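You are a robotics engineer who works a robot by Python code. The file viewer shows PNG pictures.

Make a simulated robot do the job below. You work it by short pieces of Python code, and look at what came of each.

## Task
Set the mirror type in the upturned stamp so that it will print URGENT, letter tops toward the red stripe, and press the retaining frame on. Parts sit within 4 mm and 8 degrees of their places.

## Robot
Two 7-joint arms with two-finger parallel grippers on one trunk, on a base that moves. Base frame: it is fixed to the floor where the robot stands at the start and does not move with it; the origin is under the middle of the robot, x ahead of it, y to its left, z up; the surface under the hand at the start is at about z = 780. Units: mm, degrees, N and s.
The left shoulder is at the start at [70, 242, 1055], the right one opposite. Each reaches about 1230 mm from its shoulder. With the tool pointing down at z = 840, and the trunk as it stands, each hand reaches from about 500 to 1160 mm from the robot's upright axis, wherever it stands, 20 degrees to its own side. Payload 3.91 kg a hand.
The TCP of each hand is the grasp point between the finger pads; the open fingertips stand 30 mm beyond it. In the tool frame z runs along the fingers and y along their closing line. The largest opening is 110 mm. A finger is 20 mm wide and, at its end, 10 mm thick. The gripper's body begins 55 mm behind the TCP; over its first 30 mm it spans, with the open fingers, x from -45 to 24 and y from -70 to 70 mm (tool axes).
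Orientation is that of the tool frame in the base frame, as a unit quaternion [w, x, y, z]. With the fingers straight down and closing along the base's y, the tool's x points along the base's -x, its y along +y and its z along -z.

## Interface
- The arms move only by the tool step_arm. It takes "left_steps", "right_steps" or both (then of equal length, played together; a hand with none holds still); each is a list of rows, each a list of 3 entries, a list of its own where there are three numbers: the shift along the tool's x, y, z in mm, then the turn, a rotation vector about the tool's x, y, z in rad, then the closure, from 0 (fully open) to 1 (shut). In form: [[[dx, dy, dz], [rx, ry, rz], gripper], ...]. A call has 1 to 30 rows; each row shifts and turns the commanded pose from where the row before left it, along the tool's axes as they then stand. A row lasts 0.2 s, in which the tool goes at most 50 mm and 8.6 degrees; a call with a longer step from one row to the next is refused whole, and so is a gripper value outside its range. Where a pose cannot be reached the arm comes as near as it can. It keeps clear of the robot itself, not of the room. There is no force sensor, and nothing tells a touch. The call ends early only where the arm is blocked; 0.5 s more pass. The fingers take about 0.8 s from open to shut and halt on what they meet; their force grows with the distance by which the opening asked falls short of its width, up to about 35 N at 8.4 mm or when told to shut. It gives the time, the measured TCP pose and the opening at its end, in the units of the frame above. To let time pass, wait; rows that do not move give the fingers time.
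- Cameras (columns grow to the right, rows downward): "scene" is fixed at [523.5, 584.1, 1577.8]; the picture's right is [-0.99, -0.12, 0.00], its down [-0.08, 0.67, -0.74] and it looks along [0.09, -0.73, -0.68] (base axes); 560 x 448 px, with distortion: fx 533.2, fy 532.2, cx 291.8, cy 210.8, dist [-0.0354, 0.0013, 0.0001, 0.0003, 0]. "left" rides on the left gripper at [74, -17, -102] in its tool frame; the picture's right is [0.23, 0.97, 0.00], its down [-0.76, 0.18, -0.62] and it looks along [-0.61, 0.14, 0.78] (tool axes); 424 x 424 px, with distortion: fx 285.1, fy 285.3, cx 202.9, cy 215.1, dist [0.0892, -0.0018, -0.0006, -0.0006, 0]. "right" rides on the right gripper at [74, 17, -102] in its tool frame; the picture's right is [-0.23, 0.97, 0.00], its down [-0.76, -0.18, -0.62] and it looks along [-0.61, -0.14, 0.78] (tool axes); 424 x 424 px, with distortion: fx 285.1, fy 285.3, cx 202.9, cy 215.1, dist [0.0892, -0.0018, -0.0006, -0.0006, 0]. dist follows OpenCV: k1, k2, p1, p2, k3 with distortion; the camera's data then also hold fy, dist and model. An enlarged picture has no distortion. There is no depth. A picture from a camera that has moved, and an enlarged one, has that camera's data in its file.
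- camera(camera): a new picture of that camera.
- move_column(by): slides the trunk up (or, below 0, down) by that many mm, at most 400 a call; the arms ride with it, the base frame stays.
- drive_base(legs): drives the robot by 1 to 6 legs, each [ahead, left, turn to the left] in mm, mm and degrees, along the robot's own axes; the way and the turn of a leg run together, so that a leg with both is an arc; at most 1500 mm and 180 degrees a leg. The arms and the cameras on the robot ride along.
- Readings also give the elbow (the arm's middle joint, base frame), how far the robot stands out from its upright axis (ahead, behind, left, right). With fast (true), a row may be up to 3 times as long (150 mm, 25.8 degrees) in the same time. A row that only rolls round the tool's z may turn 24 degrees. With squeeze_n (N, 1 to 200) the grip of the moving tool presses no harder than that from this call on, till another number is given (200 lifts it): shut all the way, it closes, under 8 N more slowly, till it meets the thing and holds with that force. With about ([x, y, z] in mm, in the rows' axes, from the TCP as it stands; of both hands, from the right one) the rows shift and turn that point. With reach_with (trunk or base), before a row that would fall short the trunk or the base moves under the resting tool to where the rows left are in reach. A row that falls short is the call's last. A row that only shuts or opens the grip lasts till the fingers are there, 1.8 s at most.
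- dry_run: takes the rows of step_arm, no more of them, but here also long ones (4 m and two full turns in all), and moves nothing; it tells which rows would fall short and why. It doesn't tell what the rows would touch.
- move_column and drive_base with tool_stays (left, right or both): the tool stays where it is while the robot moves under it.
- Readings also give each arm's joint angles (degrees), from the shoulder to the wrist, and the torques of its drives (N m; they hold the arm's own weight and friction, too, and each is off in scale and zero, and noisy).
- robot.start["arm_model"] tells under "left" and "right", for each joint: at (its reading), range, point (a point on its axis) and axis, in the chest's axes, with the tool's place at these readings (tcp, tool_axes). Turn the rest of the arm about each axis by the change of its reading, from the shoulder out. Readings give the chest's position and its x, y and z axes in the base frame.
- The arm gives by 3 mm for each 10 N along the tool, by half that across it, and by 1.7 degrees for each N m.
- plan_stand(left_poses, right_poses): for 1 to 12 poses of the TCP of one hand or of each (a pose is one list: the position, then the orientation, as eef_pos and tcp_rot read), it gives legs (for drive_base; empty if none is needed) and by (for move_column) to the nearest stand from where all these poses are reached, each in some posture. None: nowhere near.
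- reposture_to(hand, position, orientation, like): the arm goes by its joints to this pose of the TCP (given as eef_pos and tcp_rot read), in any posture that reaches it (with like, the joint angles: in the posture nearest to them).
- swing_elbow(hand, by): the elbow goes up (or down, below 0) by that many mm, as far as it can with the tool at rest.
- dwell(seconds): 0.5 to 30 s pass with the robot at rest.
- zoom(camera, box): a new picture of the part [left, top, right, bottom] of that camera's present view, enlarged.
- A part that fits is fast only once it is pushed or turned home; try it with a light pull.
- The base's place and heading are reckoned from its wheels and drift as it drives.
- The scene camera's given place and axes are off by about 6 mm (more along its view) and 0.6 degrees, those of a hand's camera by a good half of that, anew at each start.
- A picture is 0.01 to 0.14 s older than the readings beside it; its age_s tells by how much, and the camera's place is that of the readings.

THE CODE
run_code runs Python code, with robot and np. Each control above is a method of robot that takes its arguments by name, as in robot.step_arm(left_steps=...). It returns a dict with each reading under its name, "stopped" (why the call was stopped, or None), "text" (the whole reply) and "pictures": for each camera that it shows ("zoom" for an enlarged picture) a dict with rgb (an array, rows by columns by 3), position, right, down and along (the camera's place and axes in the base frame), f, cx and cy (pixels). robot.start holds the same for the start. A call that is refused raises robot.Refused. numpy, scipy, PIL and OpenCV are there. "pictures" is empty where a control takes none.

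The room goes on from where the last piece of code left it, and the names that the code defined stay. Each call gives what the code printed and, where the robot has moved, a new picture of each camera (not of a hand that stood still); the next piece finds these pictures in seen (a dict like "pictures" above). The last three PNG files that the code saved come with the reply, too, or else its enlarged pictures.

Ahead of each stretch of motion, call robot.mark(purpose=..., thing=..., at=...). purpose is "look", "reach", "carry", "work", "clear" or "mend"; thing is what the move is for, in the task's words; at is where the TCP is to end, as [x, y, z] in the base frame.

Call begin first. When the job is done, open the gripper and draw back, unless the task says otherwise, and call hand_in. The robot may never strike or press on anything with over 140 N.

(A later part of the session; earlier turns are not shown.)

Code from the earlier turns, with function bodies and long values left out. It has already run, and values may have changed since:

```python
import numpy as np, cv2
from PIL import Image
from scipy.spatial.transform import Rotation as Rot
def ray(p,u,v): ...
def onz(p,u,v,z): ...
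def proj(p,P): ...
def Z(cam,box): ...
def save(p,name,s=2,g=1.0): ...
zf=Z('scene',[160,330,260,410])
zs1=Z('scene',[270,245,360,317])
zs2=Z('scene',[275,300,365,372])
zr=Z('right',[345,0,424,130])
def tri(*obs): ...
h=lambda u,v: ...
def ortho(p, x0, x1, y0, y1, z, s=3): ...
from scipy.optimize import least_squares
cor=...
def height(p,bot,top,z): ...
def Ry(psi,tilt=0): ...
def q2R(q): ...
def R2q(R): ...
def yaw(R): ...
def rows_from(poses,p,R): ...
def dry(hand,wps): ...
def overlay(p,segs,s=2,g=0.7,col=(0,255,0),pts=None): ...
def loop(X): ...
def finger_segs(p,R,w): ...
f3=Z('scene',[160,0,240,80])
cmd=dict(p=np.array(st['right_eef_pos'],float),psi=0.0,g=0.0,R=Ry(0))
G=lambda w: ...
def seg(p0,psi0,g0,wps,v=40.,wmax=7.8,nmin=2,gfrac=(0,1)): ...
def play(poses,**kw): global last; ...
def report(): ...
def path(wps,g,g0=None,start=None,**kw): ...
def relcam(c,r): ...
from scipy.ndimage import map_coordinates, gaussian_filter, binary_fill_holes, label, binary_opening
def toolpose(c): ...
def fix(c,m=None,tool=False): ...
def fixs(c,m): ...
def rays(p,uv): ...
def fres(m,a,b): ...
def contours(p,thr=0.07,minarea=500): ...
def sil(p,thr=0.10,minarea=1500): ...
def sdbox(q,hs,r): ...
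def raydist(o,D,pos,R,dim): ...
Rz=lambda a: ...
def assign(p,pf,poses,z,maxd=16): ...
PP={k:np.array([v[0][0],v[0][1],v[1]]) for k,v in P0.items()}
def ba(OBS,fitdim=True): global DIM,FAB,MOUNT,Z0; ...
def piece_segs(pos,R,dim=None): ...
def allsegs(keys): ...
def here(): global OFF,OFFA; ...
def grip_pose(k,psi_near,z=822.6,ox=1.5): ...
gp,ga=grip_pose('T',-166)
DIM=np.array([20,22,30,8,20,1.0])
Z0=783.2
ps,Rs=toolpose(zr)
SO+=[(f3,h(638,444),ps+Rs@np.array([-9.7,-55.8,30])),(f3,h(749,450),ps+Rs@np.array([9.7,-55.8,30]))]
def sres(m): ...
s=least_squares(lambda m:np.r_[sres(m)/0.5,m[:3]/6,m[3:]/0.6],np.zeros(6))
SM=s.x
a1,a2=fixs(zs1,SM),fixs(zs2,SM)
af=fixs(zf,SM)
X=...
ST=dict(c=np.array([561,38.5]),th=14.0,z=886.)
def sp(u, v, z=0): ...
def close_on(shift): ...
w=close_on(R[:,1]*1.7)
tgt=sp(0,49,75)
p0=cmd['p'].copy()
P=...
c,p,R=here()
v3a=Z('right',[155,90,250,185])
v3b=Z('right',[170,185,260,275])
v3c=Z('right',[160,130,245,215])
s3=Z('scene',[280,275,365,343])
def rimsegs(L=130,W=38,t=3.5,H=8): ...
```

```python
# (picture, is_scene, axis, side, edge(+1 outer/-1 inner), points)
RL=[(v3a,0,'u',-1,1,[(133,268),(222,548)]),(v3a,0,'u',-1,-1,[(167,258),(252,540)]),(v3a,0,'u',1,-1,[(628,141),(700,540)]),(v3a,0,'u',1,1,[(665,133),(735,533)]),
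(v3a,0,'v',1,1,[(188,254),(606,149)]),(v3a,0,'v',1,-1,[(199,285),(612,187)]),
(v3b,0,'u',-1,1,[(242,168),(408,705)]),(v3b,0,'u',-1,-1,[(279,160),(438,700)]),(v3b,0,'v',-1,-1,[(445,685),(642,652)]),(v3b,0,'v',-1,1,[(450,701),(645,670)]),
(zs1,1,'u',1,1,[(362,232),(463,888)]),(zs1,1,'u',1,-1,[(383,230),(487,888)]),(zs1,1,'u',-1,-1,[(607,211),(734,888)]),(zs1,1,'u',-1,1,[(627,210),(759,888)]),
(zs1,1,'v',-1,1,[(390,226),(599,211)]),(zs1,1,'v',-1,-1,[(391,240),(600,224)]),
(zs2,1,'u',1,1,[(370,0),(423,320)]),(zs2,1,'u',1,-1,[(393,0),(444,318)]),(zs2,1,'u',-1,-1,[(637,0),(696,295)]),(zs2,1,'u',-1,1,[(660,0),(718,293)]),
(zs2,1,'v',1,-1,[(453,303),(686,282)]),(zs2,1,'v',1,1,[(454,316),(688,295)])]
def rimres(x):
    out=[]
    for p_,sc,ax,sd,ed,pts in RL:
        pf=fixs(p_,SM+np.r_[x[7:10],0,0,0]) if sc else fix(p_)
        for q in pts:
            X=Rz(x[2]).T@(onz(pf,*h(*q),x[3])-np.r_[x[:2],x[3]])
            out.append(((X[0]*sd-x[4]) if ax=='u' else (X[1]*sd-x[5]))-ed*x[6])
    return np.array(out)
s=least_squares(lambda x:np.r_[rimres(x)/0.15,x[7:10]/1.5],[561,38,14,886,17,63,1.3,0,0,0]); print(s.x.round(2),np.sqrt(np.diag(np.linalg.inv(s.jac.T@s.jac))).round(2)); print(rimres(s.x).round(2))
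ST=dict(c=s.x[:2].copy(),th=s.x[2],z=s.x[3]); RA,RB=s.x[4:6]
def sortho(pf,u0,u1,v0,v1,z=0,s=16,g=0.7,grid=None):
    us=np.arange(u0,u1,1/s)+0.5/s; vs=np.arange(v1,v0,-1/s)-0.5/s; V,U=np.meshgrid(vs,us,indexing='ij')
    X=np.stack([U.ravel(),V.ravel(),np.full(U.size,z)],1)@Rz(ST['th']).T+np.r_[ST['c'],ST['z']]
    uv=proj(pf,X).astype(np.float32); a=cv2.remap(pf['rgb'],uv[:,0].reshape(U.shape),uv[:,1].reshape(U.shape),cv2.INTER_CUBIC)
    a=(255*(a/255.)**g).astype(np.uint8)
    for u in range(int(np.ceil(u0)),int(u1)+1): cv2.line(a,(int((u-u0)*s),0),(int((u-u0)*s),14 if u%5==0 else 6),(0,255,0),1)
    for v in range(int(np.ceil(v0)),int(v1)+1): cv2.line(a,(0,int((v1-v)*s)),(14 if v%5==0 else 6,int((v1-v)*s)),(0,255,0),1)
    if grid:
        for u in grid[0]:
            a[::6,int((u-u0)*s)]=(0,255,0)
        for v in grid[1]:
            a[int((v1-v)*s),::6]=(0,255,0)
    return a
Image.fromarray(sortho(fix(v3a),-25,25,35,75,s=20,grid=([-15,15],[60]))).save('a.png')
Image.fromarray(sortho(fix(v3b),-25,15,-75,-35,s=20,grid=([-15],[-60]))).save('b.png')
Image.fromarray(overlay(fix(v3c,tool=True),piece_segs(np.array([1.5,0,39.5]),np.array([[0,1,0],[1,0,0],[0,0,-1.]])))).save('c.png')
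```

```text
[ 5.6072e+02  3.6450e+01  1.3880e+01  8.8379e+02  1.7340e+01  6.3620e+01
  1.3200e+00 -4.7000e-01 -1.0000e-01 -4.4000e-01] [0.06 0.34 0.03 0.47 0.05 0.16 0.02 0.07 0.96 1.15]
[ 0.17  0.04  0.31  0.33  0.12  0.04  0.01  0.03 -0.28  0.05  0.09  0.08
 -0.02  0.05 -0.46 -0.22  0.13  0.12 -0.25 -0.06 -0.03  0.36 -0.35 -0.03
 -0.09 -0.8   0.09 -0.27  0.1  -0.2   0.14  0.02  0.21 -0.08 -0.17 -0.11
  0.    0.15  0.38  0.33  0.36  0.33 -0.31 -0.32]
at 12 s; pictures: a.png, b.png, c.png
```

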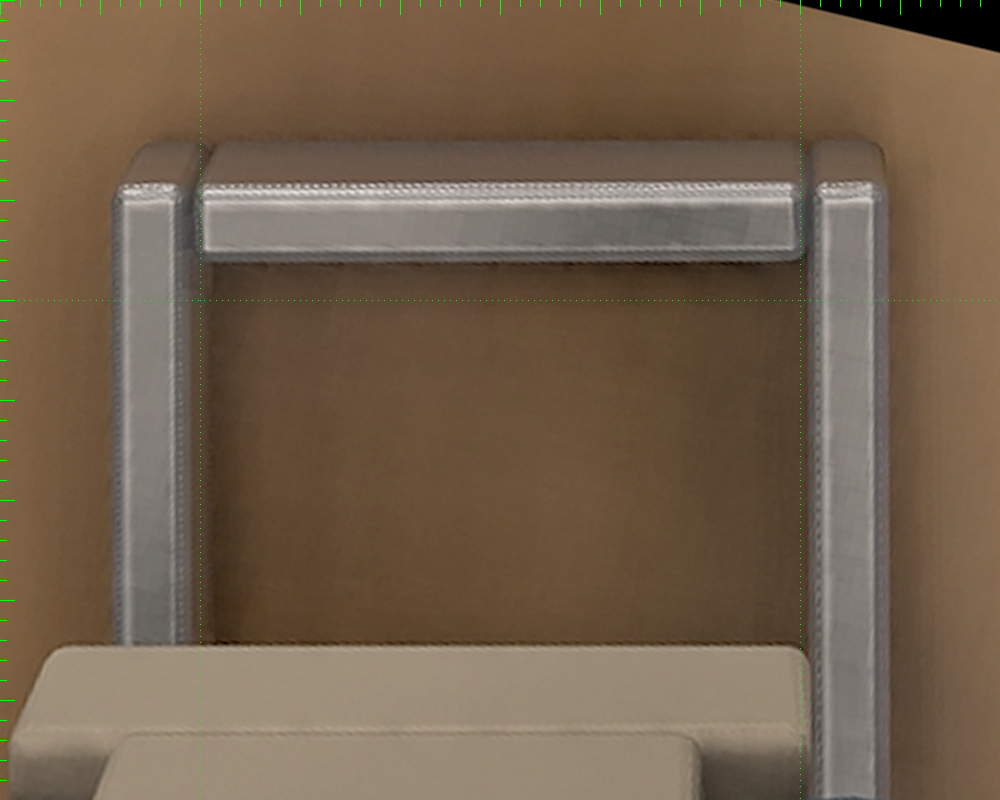

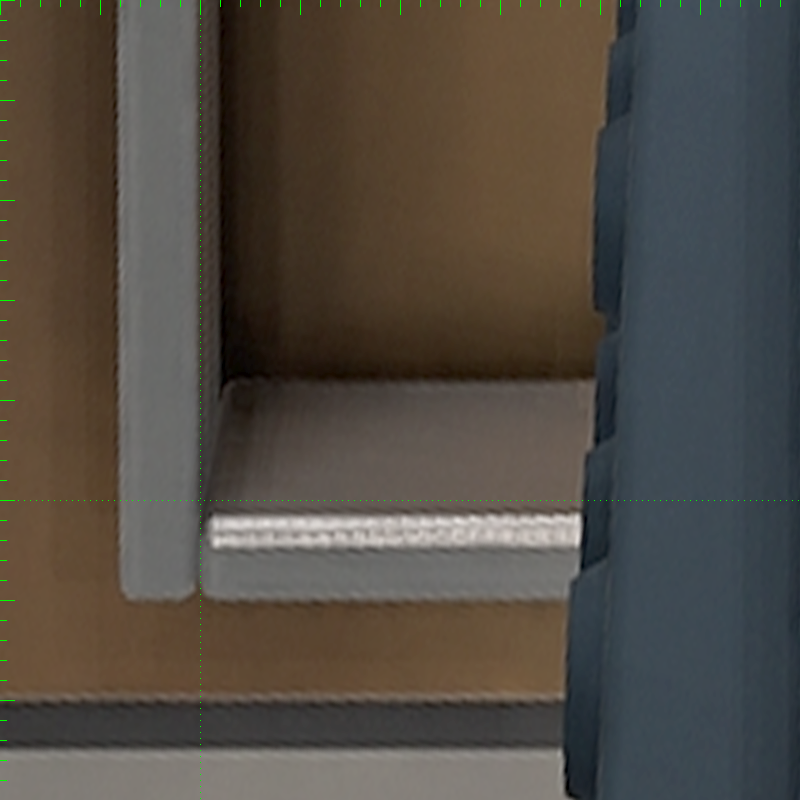

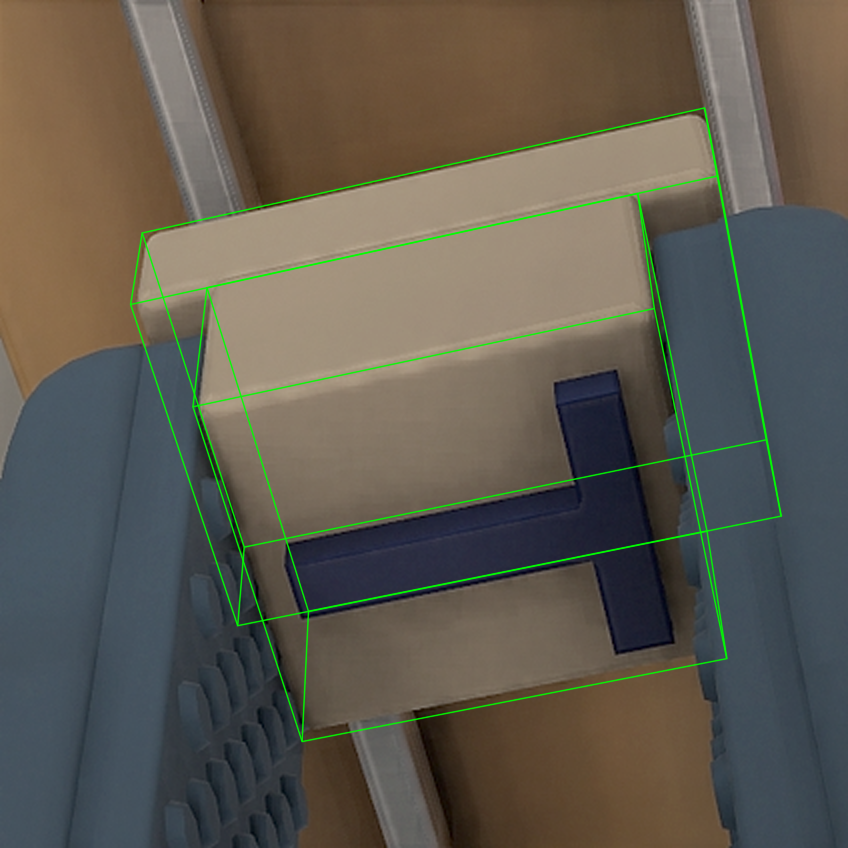

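```python
RPT=np.array([[0,1,0],[1,0,0],[0,0,-1.]])  # piece axes in the tool frame
def edge_pts(pf,pos,R,edges,rng=10,n=14):
    """search the strongest colour edge across each model edge"""
    a=gaussian_filter(pf['rgb'].astype(float),(0.8,0.8,0)); out=[]
    for A,B in edges:
        X=np.array([pos+R@(np.array(A)+(np.array(B)-np.array(A))*t) for t in np.linspace(0,1,n)]); uv=proj(pf,X)
        T=uv[-1]-uv[0]; T/=np.linalg.norm(T); N=np.array([-T[1],T[0]]); ts=np.arange(-rng,rng+.01,0.25)
        Q=uv[:,None,:]+ts[None,:,None]*N
        L=np.stack([map_coordinates(a[...,k],[Q[...,1],Q[...,0]],order=1,mode='nearest') for k in range(3)],-1)
        g=np.linalg.norm(L[:,4:]-L[:,:-4],axis=-1); j=g.argmax(1); tt=ts[2:-2][j]
        ok=np.abs(tt-np.median(tt))<2.5
        out.append((uv+tt[:,None]*N)[ok])
    return np.vstack(out)
HE=[((-13,9.7,0.3),(13,9.7,0.3)),((15,9.5,1.5),(15,9.5,6.5)),((-15,9.5,1.5),(-15,9.5,6.5)),((-9,-9.7,19.7),(9,-9.7,19.7)),((-10.9,9.5,14),(-10.9,9.5,19)),((10.9,9.5,12),(10.9,9.5,19))]
def inhand(zc,x0,rng=7,zsd=0.4,show=None,E=None):
    pf=fix(zc,tool=True); x=np.r_[x0,0,0,0]
    for it in range(2):
        Rp=Rot.from_rotvec(np.radians(x[3:])).as_matrix()@RPT
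        uv=edge_pts(pf,x[:3],Rp,HE if E is None else E,rng=rng if it==0 else 4); o,D=rays(pf,uv)
        f=lambda y:np.r_[raydist(o,D,y[:3],Rot.from_rotvec(np.radians(y[3:])).as_matrix()@RPT,DIM)/0.15,(y[2]-x0[2])/zsd,y[3]/0.4,y[4]/0.7,y[5]/0.7]
        s=least_squares(f,x,loss='soft_l1'); x=s.x
    print('in hand',x.round(2),'rms',(np.sqrt(np.mean(s.fun[:-4]**2))*0.15).round(2))
    Rp=Rot.from_rotvec(np.radians(x[3:])).as_matrix()@RPT
    if show:
        a=overlay(pf,piece_segs(x[:3],Rp))
        for q in uv: cv2.circle(a,(int(q[0]*2+.5),int(q[1]*2+.5)),2,(255,0,0),-1)
        Image.fromarray(a).save(show)
    return x[:3],Rp
HP,HR=inhand(v3c,[1.5,0,39.6],show='a.png')
def in_stamp(p,R):
    X=Rz(ST['th']).T@(p+R@HP-np.r_[ST['c'],ST['z']]); Rr=Rz(ST['th']).T@R@HR
    return X,np.degrees(Rot.from_matrix(Rr).as_rotvec())
print(in_stamp(p,R))
def aim(u,v,z,dyaw=True):
    """commanded pose that brings the held piece's underside centre to stamp coords (u,v,z)"""
    X,e=in_stamp(p,R); return cmd['p']+Rz(ST['th'])@(np.array([u,v,z])-X), cmd['psi']-(e[2] if dyaw else 0)
robot.mark(purpose='carry',thing='type piece T',at=sp(0,50,32).tolist())
t,a_=aim(0,49.8,3.5)
play(path([(t,a_)],1.0,v=14)); c,p,R=here()
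v4=Z('right',[160,120,250,210]); v4b=Z('right',[170,195,260,280])
HP,HR=inhand(v4,HP); print(in_stamp(p,R))
Image.fromarray(sortho(fix(v4),-25,25,35,75,s=20,grid=([-17.4,17.4],[63.6]))).save('b.png')
Image.fromarray(sortho(fix(v4b),-25,15,-75,-35,s=20,grid=([-17.4],[-63.6]))).save('c.png')
```

```text
in hand [ 1.93  0.49 39.04 -0.12 -0.07  0.05] rms 1.79
(array([ 0.7890321 , 50.43603051, 37.93047371]), array([-0.20640186, -0.16857739, -0.03972569]))
t 13.2 pos [546.9, 84.1, 926.9] err [-2.46  1.26  0.64] rot err [-0.32 -0.04 -0.23] w 21.0 q [103.3, 22.4, -94.5, 121.7, -79.8, 84.5, -5.5] chest [12.0, 1.3, 1052.0] base [2.5, -2.1, -0.1]
true tool [548.25  84.63 926.97] off [-1.11  1.79  0.7 ] rot [-0.27 -0.09 -0.14]
in hand [ 1.57  0.13 39.72 -0.47  0.28 -0.29] rms 1.8
(array([-0.39295976, 51.12686073,  3.45388477]), array([-0.00735662, -0.49481836,  0.3165794 ]))
at 13 s; pictures: scene, right, a.png, b.png, c.png
```

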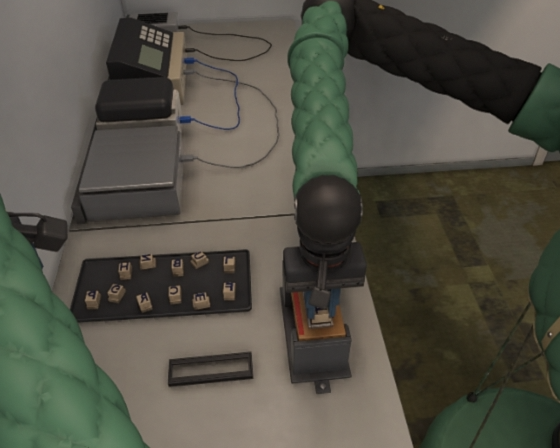

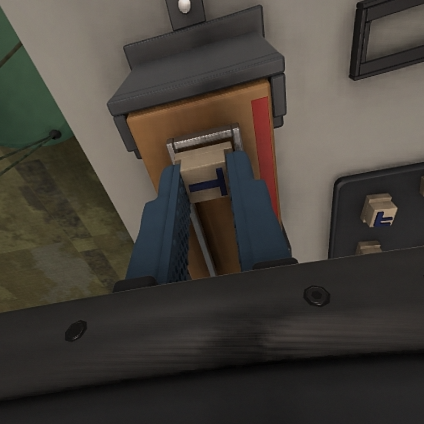

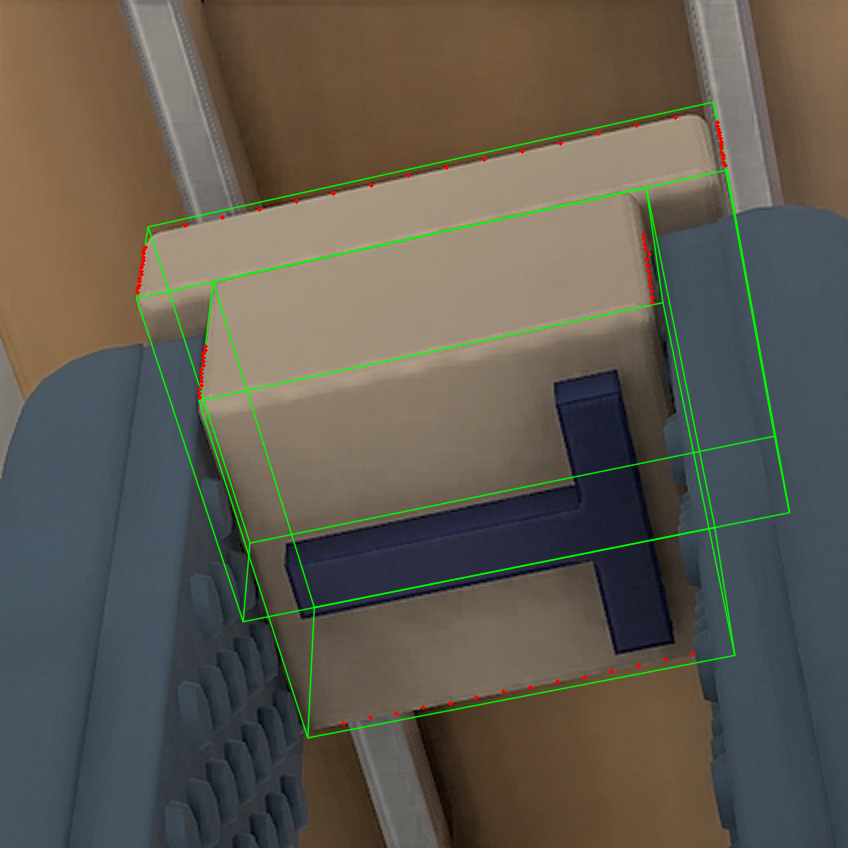

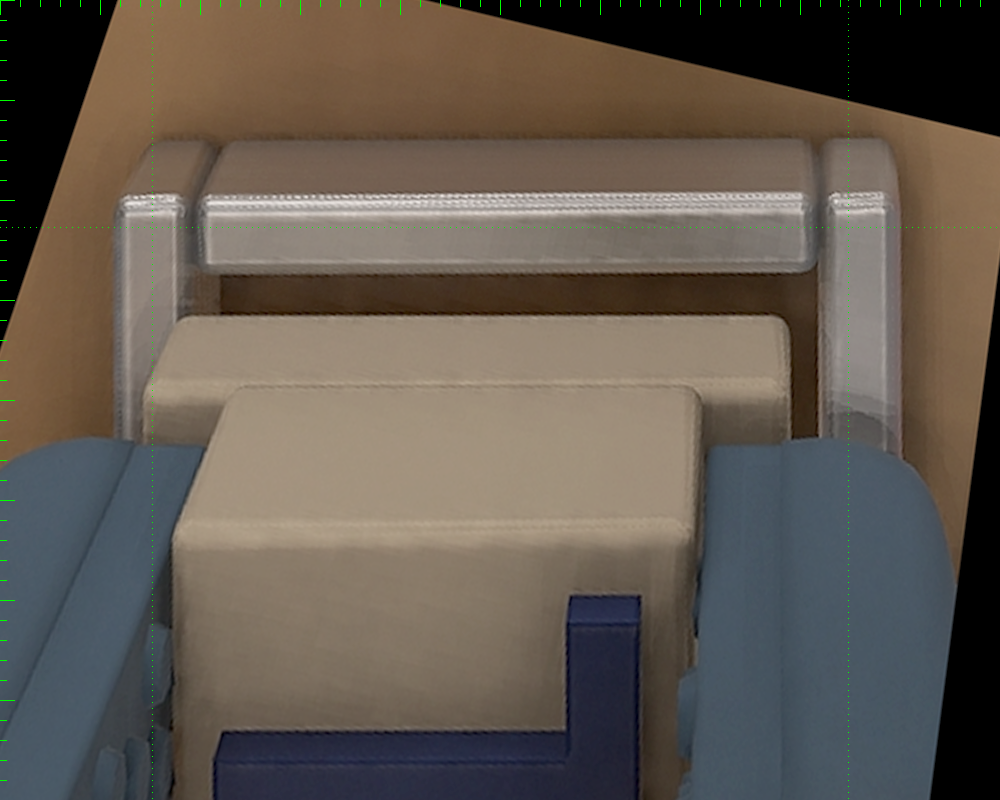

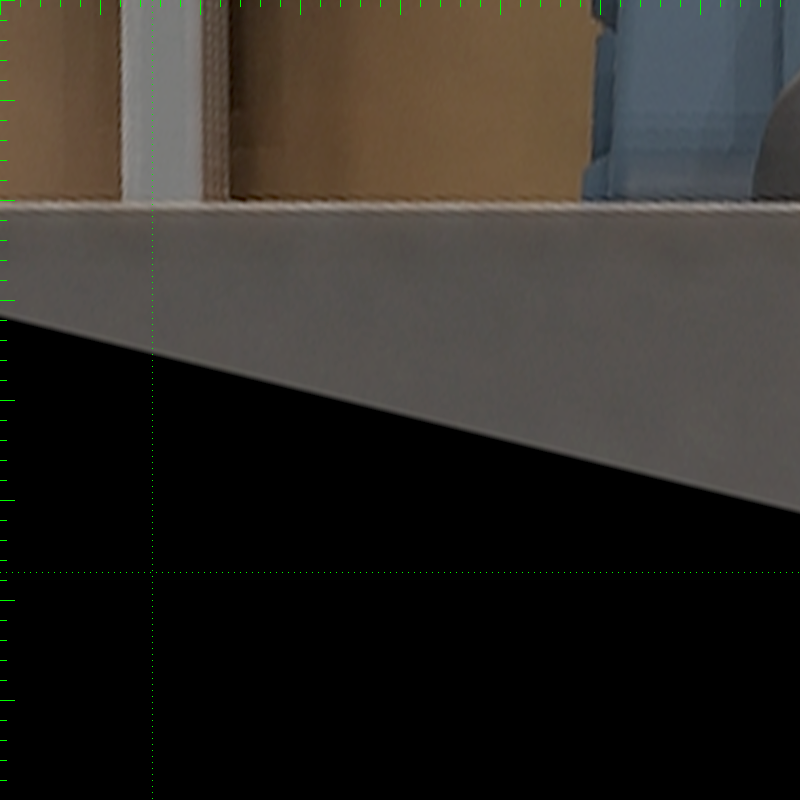

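```python
s4=Z('scene',[285,280,360,340])
Image.fromarray(np.vstack([sortho(fixs(zs2,SM),-25,25,50,72,s=20,grid=([-17.4,17.4],[63.6])),sortho(fixs(zs1,SM),-25,25,-72,-50,s=20,grid=([-17.4,17.4],[-63.6]))])).save('a.png')
save(s4,'b.png',2,0.7)
def prof(pf,axis,lo,hi,a0,a1,z=0,step=0.05):
    t=np.arange(lo,hi,step); o=np.linspace(a0,a1,25); T,O=np.meshgrid(t,o)
    X=np.stack(([T.ravel(),O.ravel()] if axis=='u' else [O.ravel(),T.ravel()])+[np.full(T.size,z)],1)@Rz(ST['th']).T+np.r_[ST['c'],ST['z']]
    uv=proj(pf,X); a=np.stack([map_coordinates(pf['rgb'][...,k].astype(float),[uv[:,1],uv[:,0]],order=3,mode='nearest') for k in range(3)],-1).reshape(*T.shape,3).mean(0)
    return t,a
def edges1(t,a,k=2,n=8):
    y=gaussian_filter(a[:,k] if k<3 else a[:,0]-a[:,2],1.5); g=np.gradient(y); i=[j for j in range(1,len(g)-1) if abs(g[j])>abs(g[j-1]) and abs(g[j])>=abs(g[j+1])]
    i=sorted(sorted(i,key=lambda j:-abs(g[j]))[:n]); return [(round(float(t[j]),2),round(float(g[j]),1)) for j in i]
for nm,pf,a0,a1 in (('sc near',fixs(zs2,SM),30,58),('sc far',fixs(zs1,SM),-58,-20),('v3',fix(v3a),52,60),('v4',fix(v4),59.5,61.2)):
    t,a=prof(pf,'u',-22,22,a0,a1); print(nm,edges1(t,a,3,6),'\n   ',edges1(t,a,2,8))
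for k in range(3):
    cc=robot.camera(camera='right'); print(cc['pictures']['right']['position'],cc.get('right_eef_pos'))
```

```text
sc near [(-19.1, -3.1), (-15.3, 1.5), (-13.9, 0.7), (15.75, -3.0), (19.55, 1.8), (20.6, 0.9)] 
    [(-18.55, 6.3), (-15.95, -7.1), (-15.2, -2.7), (-14.05, 1.7), (16.3, 6.8), (18.9, -7.6), (19.85, -2.7), (20.5, 2.5)]
sc far [(-18.85, -2.7), (-15.0, 1.2), (-13.65, 0.7), (16.0, -2.6), (19.85, 1.6), (20.8, 1.1)] 
    [(-18.25, 3.8), (-15.6, -3.9), (-14.95, -2.9), (-14.25, -0.8), (16.6, 4.3), (19.25, -4.1), (20.05, -2.8), (20.8, 1.8)]
v3 [(-19.4, -4.8), (-18.85, 1.2), (-15.55, 2.0), (15.45, -2.1), (18.65, -0.9), (19.4, 2.9)] 
    [(-18.8, 8.2), (-16.5, 5.1), (-16.3, -11.1), (15.75, 5.4), (16.15, 9.6), (16.45, -5.8), (18.7, -12.1), (19.45, -5.9)]
v4 [(-19.35, -5.3), (-18.8, 2.0), (-16.15, -1.1), (-15.35, 1.5), (16.1, -1.0), (20.0, 2.7)] 
    [(-19.3, 4.8), (-18.75, 6.0), (-16.4, 4.7), (-16.15, -10.8), (15.9, 8.4), (16.3, 4.1), (19.3, -8.4), (20.05, -9.2)]
[ 547.1  161.1 1028.6] None
[ 547.1  161.1 1028.6] None
[ 547.1  161.1 1028.6] None
at 13 s; pictures: a.png, b.png
```

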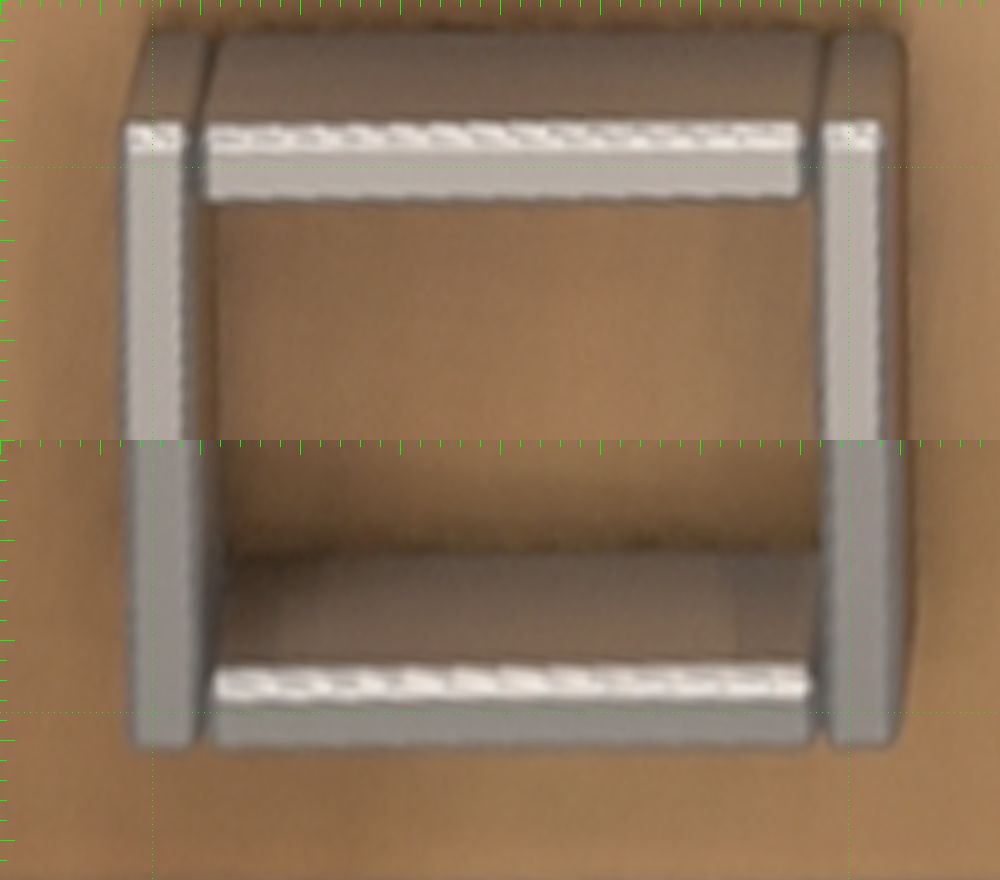

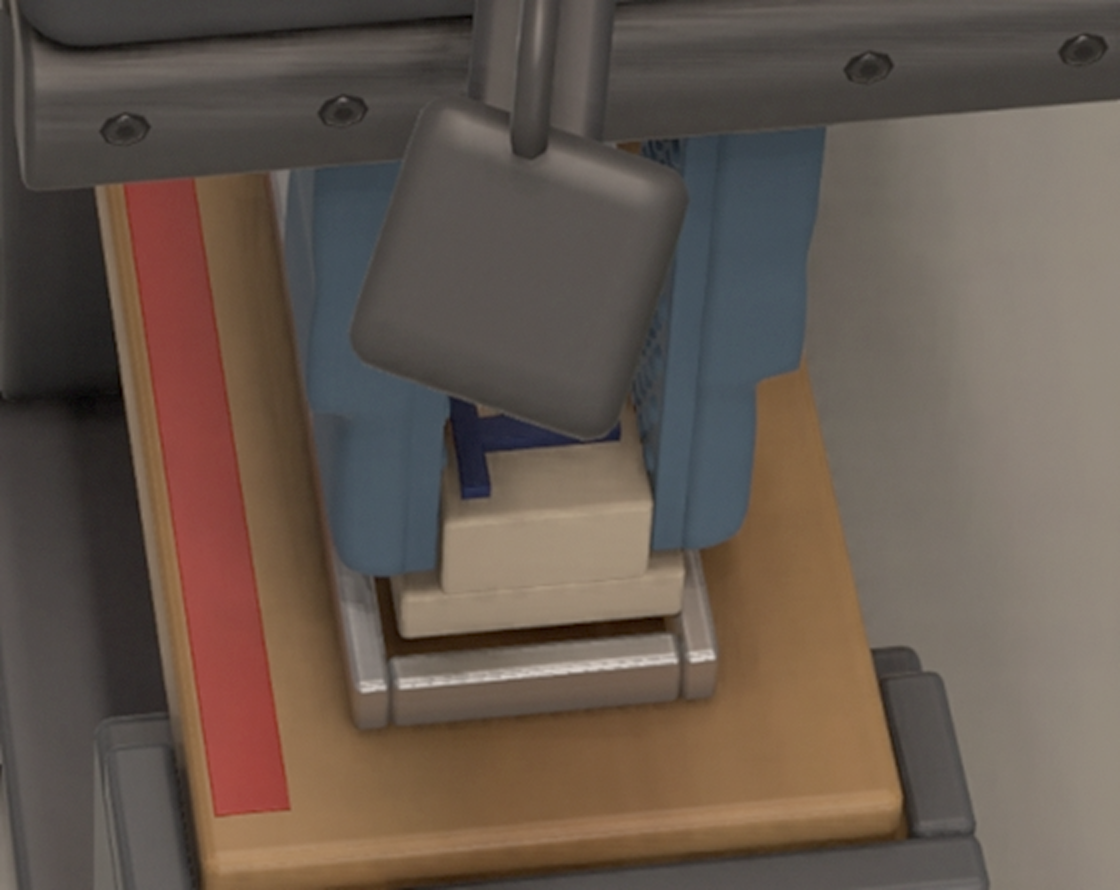

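```python
def rel(du,dv,dz): return Rz(ST['th'])@np.array([du,dv,dz],float)
def look(v0=35,v1=75,name='a.png'):
    global c,p,R,vz
    c,p,R=here(); vz=Z('right',[155,105,260,210])
    Image.fromarray(sortho(fix(vz),-25,25,v0,v1,s=20,grid=([-19.4,19.4],[]))).save(name)
p0=cmd['p'].copy(); a0=cmd['psi']
robot.mark(purpose='carry',thing='type piece T',at=sp(0,50,32).tolist())
play([(p0+rel(1.1,-0.2,0),a0,1),(p0+rel(1.1,-0.2,-0.5),a0,1),(p0+rel(1.1,-0.2,-2),a0,1),(p0+rel(1.1,-0.2,-4),a0,1)])
look(); t,a=prof(fix(vz),'u',-22,22,59.5,61.2); print(edges1(t,a,3,6),edges1(t,a,2,8))
s5=Z('scene',[285,280,360,340]); save(s5,'b.png',2,0.7)
```

```text
t 14.2 pos [549.4, 83.8, 922.3] err [-1.08  0.89  0.04] rot err [-0.32 -0.04 -0.23] w 21.0 q [103.0, 22.5, -94.7, 121.7, -80.2, 84.3, -5.6] chest [12.0, 1.3, 1051.9] base [2.5, -2.1, -0.1]
true tool [548.29  83.73 921.44] off [-2.19  0.82 -0.83] rot [-0.33 -0.1  -0.2 ]
[(-20.45, -4.7), (-19.95, 1.4), (-17.3, -1.1), (-16.55, 1.1), (14.55, -0.9), (18.5, 2.7)] [(-19.95, 7.1), (-17.6, 5.7), (-17.35, -12.1), (14.5, 6.6), (14.85, 4.9), (15.3, 5.0), (17.8, -9.0), (18.55, -10.6)]
at 14 s; pictures: scene, right, a.png, b.png
```

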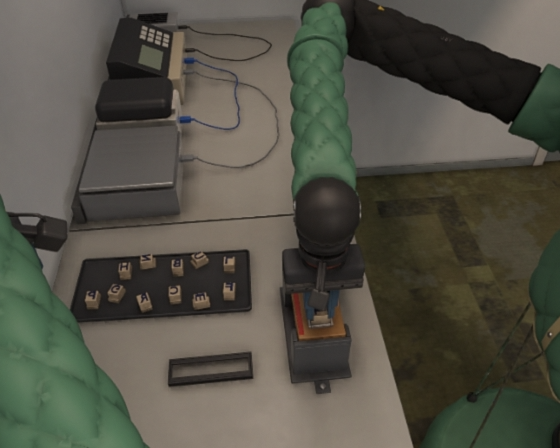

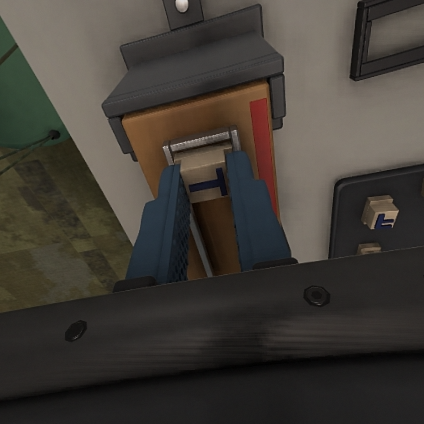

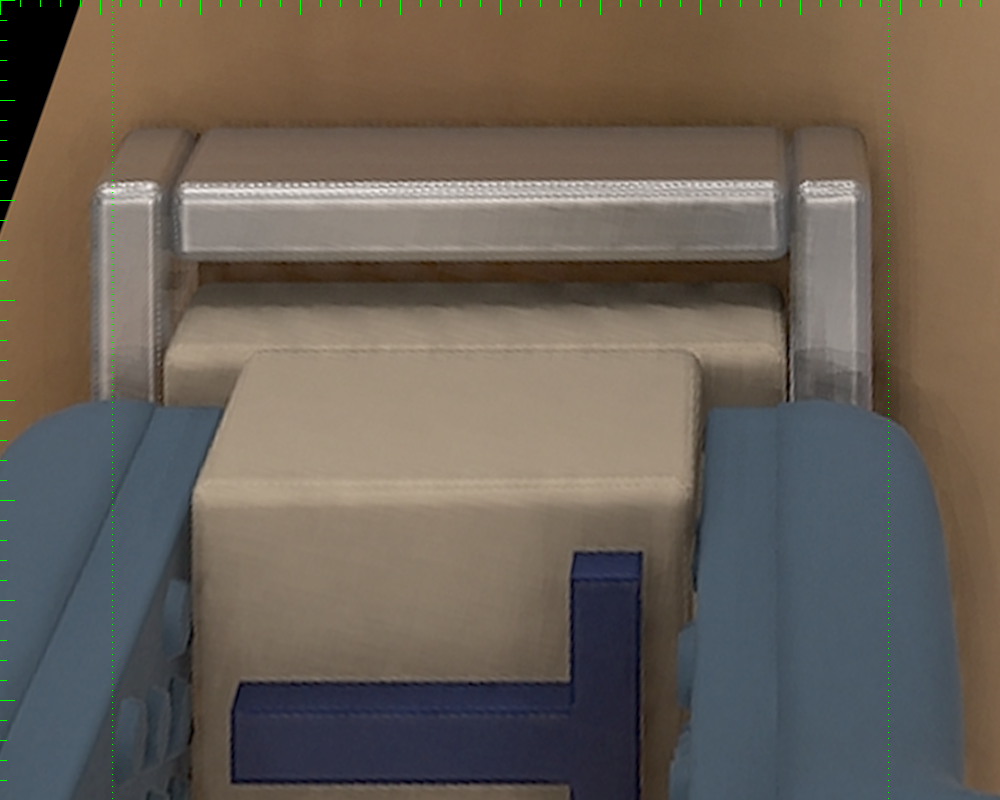

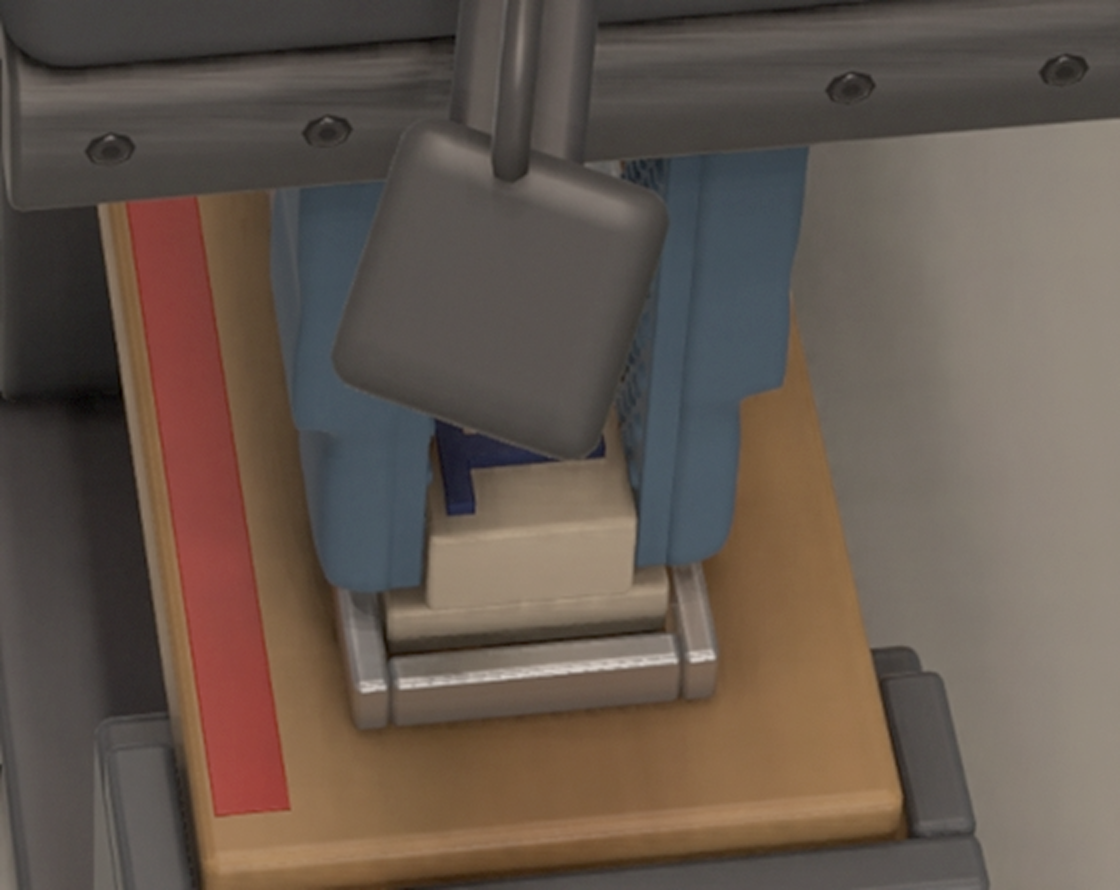

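```python
p0=cmd['p'].copy(); a0=cmd['psi']
play([(p0+rel(0,0.3,-2.2),a0,1),(p0+rel(0,1.0,-4.2),a0,1),(p0+rel(0,1.8,-4.7),a0,1),(p0+rel(0,1.8,-5.6),a0,1)])
look(); t,a=prof(fix(vz),'u',-22,22,59.5,61.2); print(edges1(t,a,3,6),edges1(t,a,2,8))
s6=Z('scene',[285,280,360,340]); save(s6,'b.png',2,0.7)
def boxdist(o,D,pos,R,cc,hs,r):
    oo=(o-pos)@R-np.array(cc); D=D@R; hs=np.array(hs,float); t0=-(D@oo); L=np.linalg.norm(hs)+5; lo=t0-L; hi=t0+L
    for _ in range(30):
        m1=lo+(hi-lo)*0.382; m2=lo+(hi-lo)*0.618
        c_=sdbox(oo+m1[:,None]*D,hs,r)<sdbox(oo+m2[:,None]*D,hs,r); hi=np.where(c_,m2,hi); lo=np.where(c_,lo,m1)
    return sdbox(oo+((lo+hi)/2)[:,None]*D,hs,r)
FOOT=([0,0,4],[15,10,4],1.0); BODY=([0,0,13],[11,10,7],1.0)
def inhand(zc,x0,rng=7,zsd=0.4,show=None):
    pf=fix(zc,tool=True); x=np.r_[x0,0,0,0]
    RP=lambda y:Rot.from_rotvec(np.radians(y[3:])).as_matrix()@RPT
    for it in range(2):
        r_=rng if it==0 else 3
        uf=edge_pts(pf,x[:3],RP(x),HE[:3],rng=r_); ub=edge_pts(pf,x[:3],RP(x),HE[3:5],rng=r_); o,Df=rays(pf,uf); o,Db=rays(pf,ub)
        f=lambda y:np.r_[boxdist(o,Df,y[:3],RP(y),*FOOT)/0.15,boxdist(o,Db,y[:3],RP(y),*BODY)/0.15,(y[2]-x0[2])/zsd,y[3]/0.3,y[4]/0.7,y[5]/0.7]
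        s=least_squares(f,x,loss='soft_l1'); x=s.x
    print('in hand',x.round(2),'rms',(np.sqrt(np.mean(s.fun[:-4]**2))*0.15).round(2))
    if show:
        a=overlay(pf,piece_segs(x[:3],RP(x)))
        for q in np.vstack([uf,ub]): cv2.circle(a,(int(q[0]*2+.5),int(q[1]*2+.5)),2,(255,0,0),-1)
        Image.fromarray(a).save(show)
    return x[:3],RP(x)
for zc in (v3c,v4,vz): inhand(zc,[1.5,0,39.6])
```

```text
t 15.2 pos [548.3, 84.0, 919.1] err [-1.74 -0.66  2.44] rot err [-0.39 -0.13 -0.23] w 21.0 q [102.7, 22.3, -94.9, 121.7, -80.6, 84.2, -5.4] chest [11.9, 1.3, 1052.0] base [2.5, -2.1, -0.1]
true tool [548.2   84.58 916.4 ] off [-1.85 -0.08 -0.26] rot [-0.3  -0.08 -0.16]
[(-19.95, -4.6), (-19.4, 0.8), (-16.85, -1.2), (-15.5, 1.6), (14.85, -1.3), (18.85, 1.9)] [(-19.95, 4.1), (-19.45, 6.0), (-19.15, -4.1), (-17.1, 6.6), (-16.85, -10.8), (14.8, 7.1), (18.1, -8.6), (18.85, -11.6)]
in hand [ 2.28  0.41 38.    0.11 -1.49  0.2 ] rms 0.05
in hand [ 1.64e+00  2.00e-02  3.96e+01 -1.10e-01  4.10e-01 -1.00e-02] rms 0.03
in hand [ 3.64  0.27 37.83  0.22  4.04  0.15] rms 0.06
at 15 s; pictures: scene, right, a.png, b.png
```

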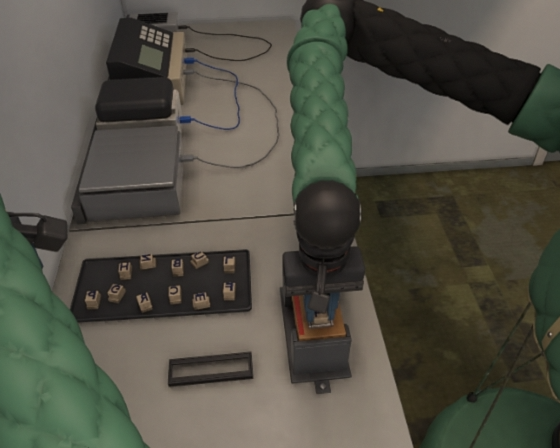

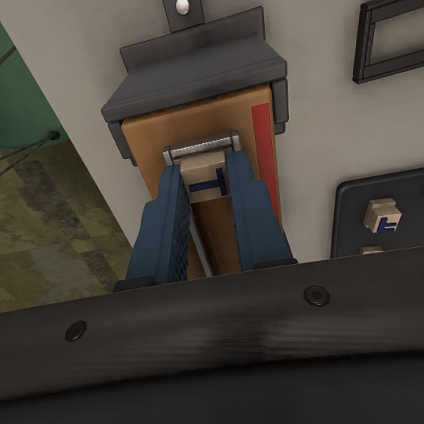

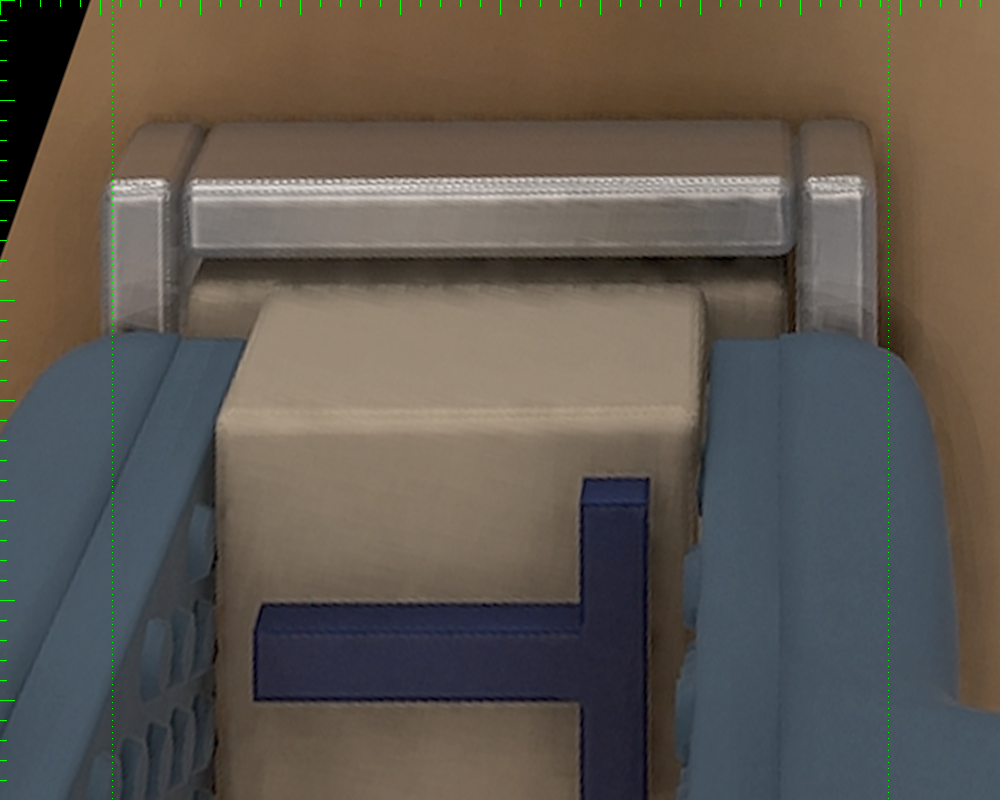

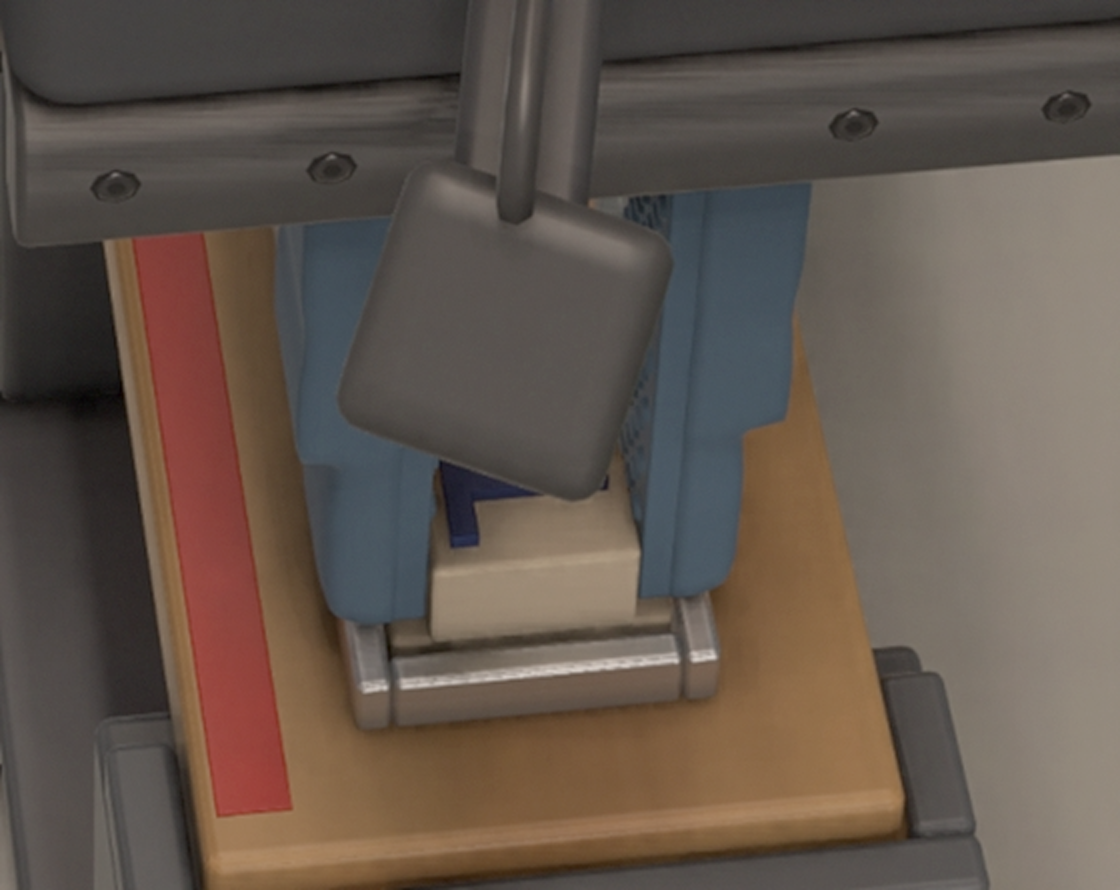

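```python
RB=63.7
RAILP=([17.4,0,-4],[2,RB+2,4],0.7); RAILM=([-17.4,0,-4],[2,RB+2,4],0.7); BARN=([0,RB,-4],[15.4,2,4],0.7); BARF=([0,-RB,-4],[15.4,2,4],0.7)
def edge_pts_ch(pf,pos,R,edges,rng=10,n=14):
    a=gaussian_filter(pf['rgb'].astype(float),(0.8,0.8,0)); ch=(a[...,0]-a[...,2]); out=[]
    for A,B,sg in edges:
        X=np.array([pos+R@(np.array(A)+(np.array(B)-np.array(A))*t) for t in np.linspace(0,1,n)]); uv=proj(pf,X)
        T=uv[-1]-uv[0]; T/=np.linalg.norm(T); N=np.array([-T[1],T[0]])
        if N@(proj(pf,X[0]+R@np.array(sg,float))[0]-uv[0])<0: N=-N
        ts=np.arange(-rng,rng+.01,0.25); Q=uv[:,None,:]+ts[None,:,None]*N
        L=map_coordinates(ch,[Q[...,1],Q[...,0]],order=1,mode='nearest'); g=L[:,4:]-L[:,:-4]; tt=ts[2:-2][g.argmax(1)]
        out.append((uv+tt[:,None]*N)[np.abs(tt-np.median(tt))<2.5])
    return out
def rimfit(zc,va,vb,bar=True,show=None,extra=None):
    """camera offset (stamp axes) that makes the rim fit; returns corrected picture, tool position and rotation"""
    pf=fix(zc); S0=np.r_[ST['c'],ST['z']]; RS=Rz(ST['th']); d=np.zeros(3)
    for it in range(2):
        q=dict(pf); q['position']=pf['position']+RS@d
        U=edge_pts_ch(q,S0,RS,[((19.4,va,-.5),(19.4,vb,-.5),(1,0,0)),((-19.4,va,-.5),(-19.4,vb,-.5),(-1,0,0))],rng=14 if it==0 else 4)
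        B=[RAILP,RAILM]
        if bar: U.append(edge_pts(q,S0,RS,[((-12,RB-1.9,-.4),(12,RB-1.9,-.4))],rng=6 if it==0 else 3)); B.append(BARN)
        Ds=[rays(pf,u_)[1] for u_ in U]
        f=lambda y:np.concatenate([boxdist(pf['position']+RS@y,D,S0,RS,*b)/0.15 for D,b in zip(Ds,B)]+[y/1.0])
        s=least_squares(f,d,loss='soft_l1'); d=s.x
    q=dict(pf); q['position']=pf['position']+RS@d; pt,Rt=toolpose(zc)
    print('cam corr',d.round(2),'rms',(np.sqrt(np.mean(s.fun[:-3]**2))*0.15).round(2))
    if show:
        a=overlay(q,rimsegs(2*RB+4,38.8,4,7)+(extra or []))
        for u_ in np.vstack(U): cv2.circle(a,(int(u_[0]*2+.5),int(u_[1]*2+.5)),2,(255,0,0),-1)
        Image.fromarray(a).save(show)
    return q,pt+RS@d,Rt
HP,HR=inhand(v4,[1.5,0,39.6])
for zc,va,vb in ((v3a,50,64),(v4,57,64),(vz,59.5,64)):
    q,pt,Rt=rimfit(zc,va,vb); print(in_stamp(pt,Rt))
q,pt,Rt=rimfit(vz,59.5,64,show='a.png',extra=piece_segs(pt+Rt@HP,Rt@HR))
```

```text
in hand [ 1.64e+00  2.00e-02  3.96e+01 -1.10e-01  4.10e-01 -1.00e-02] rms 0.03
cam corr [ 0.03 -0.74 -0.56] rms 0.03
(array([ 0.35939134, 49.40131645, 36.81235144]), array([ 0.26916732, -0.15773052,  0.02705139]))
cam corr [-0.5  -0.48 -2.44] rms 0.03
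(array([-0.99671899, 50.71625575,  1.1382791 ]), array([ 0.11987695, -0.13350588,  0.03596874]))
cam corr [ 0.61 -0.81 -0.5 ] rms 0.09
(array([ 3.10195287e-02,  5.03372887e+01, -7.49193115e+00]), array([ 0.09624957, -0.11711755,  0.00818155]))
cam corr [ 0.61 -0.81 -0.5 ] rms 0.09
at 15 s; pictures: a.png
```

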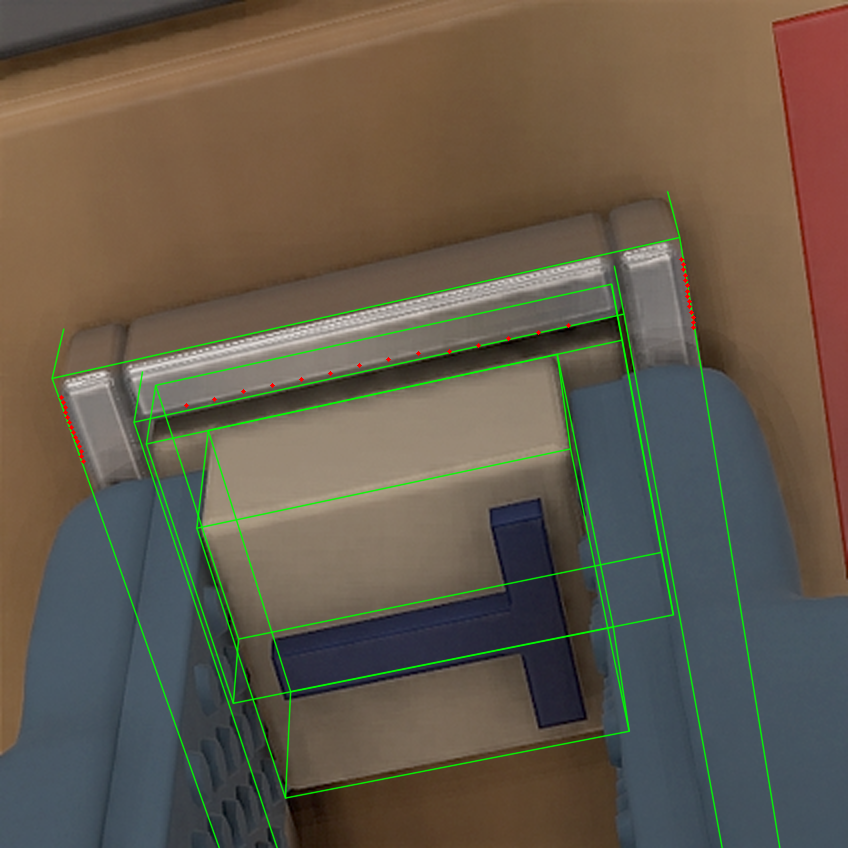

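```python
OFFT=np.array([-0.6,2.3,0.6]); GO=G(30)
def release_and_reach(k,name,psi_near,slide=0.0):
    global c,p,R,gp,ga
    p0=cmd['p'].copy(); a0=cmd['psi']
    if slide:
        p0=p0+rel(0,slide,0); play([(cmd['p']+rel(0,slide*0.6,0),a0,1),(p0,a0,1)])
    robot.mark(purpose='clear',thing='type piece set in the stamp',at=(p0+[0,0,30]).tolist())
    play([(p0,a0,GO)]+path([(p0+[0,0,30],a0)],GO,v=12,start=(p0,a0)))
    reach(k,name,psi_near)
def reach(k,name,psi_near):
    global c,p,R,gp,ga
    gp,ga=grip_pose(k,psi_near,z=Z0+39.6,ox=1.8); t=gp-OFFT; p0=cmd['p'].copy(); a0=cmd['psi']
    robot.mark(purpose='reach',thing=name,at=gp.tolist())
    m=p0+(t-p0)*0.45; m[2]=max(p0[2],950)
    P=path([(m,a0+(ga-a0)*0.5),(t+[0,0,60]+np.r_[(p0-t)[:2]*0.03,0],ga-(ga-a0)*0.02),(t+[0,0,28],ga)],GO,v=42)
    P=P+[(t+[0,0,z_],ga,GO) for z_ in (17,8,2,0)]
    play(P); c,p,R=here()
def measure_pick(k,show='a.png'):
    zc=Z('right',[150,115,270,235]); pf=fix(zc,tool=True); p_,R_=toolpose(zc)
    x=np.r_[R_.T@(np.r_[PP[k][:2],Z0]-p_),0]; cen=proj(pf,x[:3]-[0,0,12])[0]
    X=min(sil(zc),key=lambda s_:np.linalg.norm(s_[1]-cen))[0]; o,D=rays(pf,X); z0=x[2]
    RP=lambda y:Rz(y[3])@RPT
    s=least_squares(lambda y:np.r_[raydist(o,D,y[:3],RP(y),DIM)/0.15,(y[2]-z0)/0.8],x,loss='cauchy')
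    print('pred',x.round(2),'fit',s.x.round(2),'med',np.median(np.abs(s.fun))*0.15,len(X))
    a=overlay(pf,piece_segs(s.x[:3],RP(s.x)))
    for q in X: cv2.circle(a,(int(q[0]*2+.5),int(q[1]*2+.5)),2,(255,0,0),-1)
    Image.fromarray(a).save(show); return s.x
robot.mark(purpose='carry',thing='type piece T',at=sp(0,50,32).tolist())
release_and_reach('N','type piece N',-76,slide=1.7)
mp=measure_pick('N')
save(Z('scene',[285,280,360,340]),'b.png',2,0.7)
```

```text
t 15.9 pos [547.8, 86.2, 917.6] err [-1.84 -0.11  0.94] rot err [-0.55 -0.15 -0.23] w 21.0 q [102.7, 22.0, -94.9, 121.6, -80.7, 84.3, -5.2] chest [11.9, 1.0, 1052.0] base [2.5, -2.1, -0.1]
t 17.4 pos [547.9, 86.8, 946.6] err [-1.74  0.49 -0.06] rot err [ 0.09 -0.07 -0.39] w 30.3 q [104.1, 22.3, -93.4, 121.3, -78.5, 85.0, -5.8] chest [10.9, 1.4, 1055.2] base [2.5, -2.1, -0.1]
t 21.0 pos [897.7, -71.7, 823.1] err [-1.93 -0.21  0.9 ] rot err [-0.07 -0.09  0.03] w 30.3 q [93.3, 27.0, -98.4, 82.0, -86.8, 83.2, -55.0] chest [13.3, 1.7, 1053.8] base [2.5, -2.1, -0.1]
true tool [897.61 -72.06 822.91] off [-2.02 -0.57  0.71] rot [-0.08  0.   -0.01]
pred [ 4.08  2.32 39.7   0.  ] fit [ 3.39  1.06 39.73  0.09] med 0.031077097950928945 205
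at 21 s; pictures: scene, right, a.png, b.png
```

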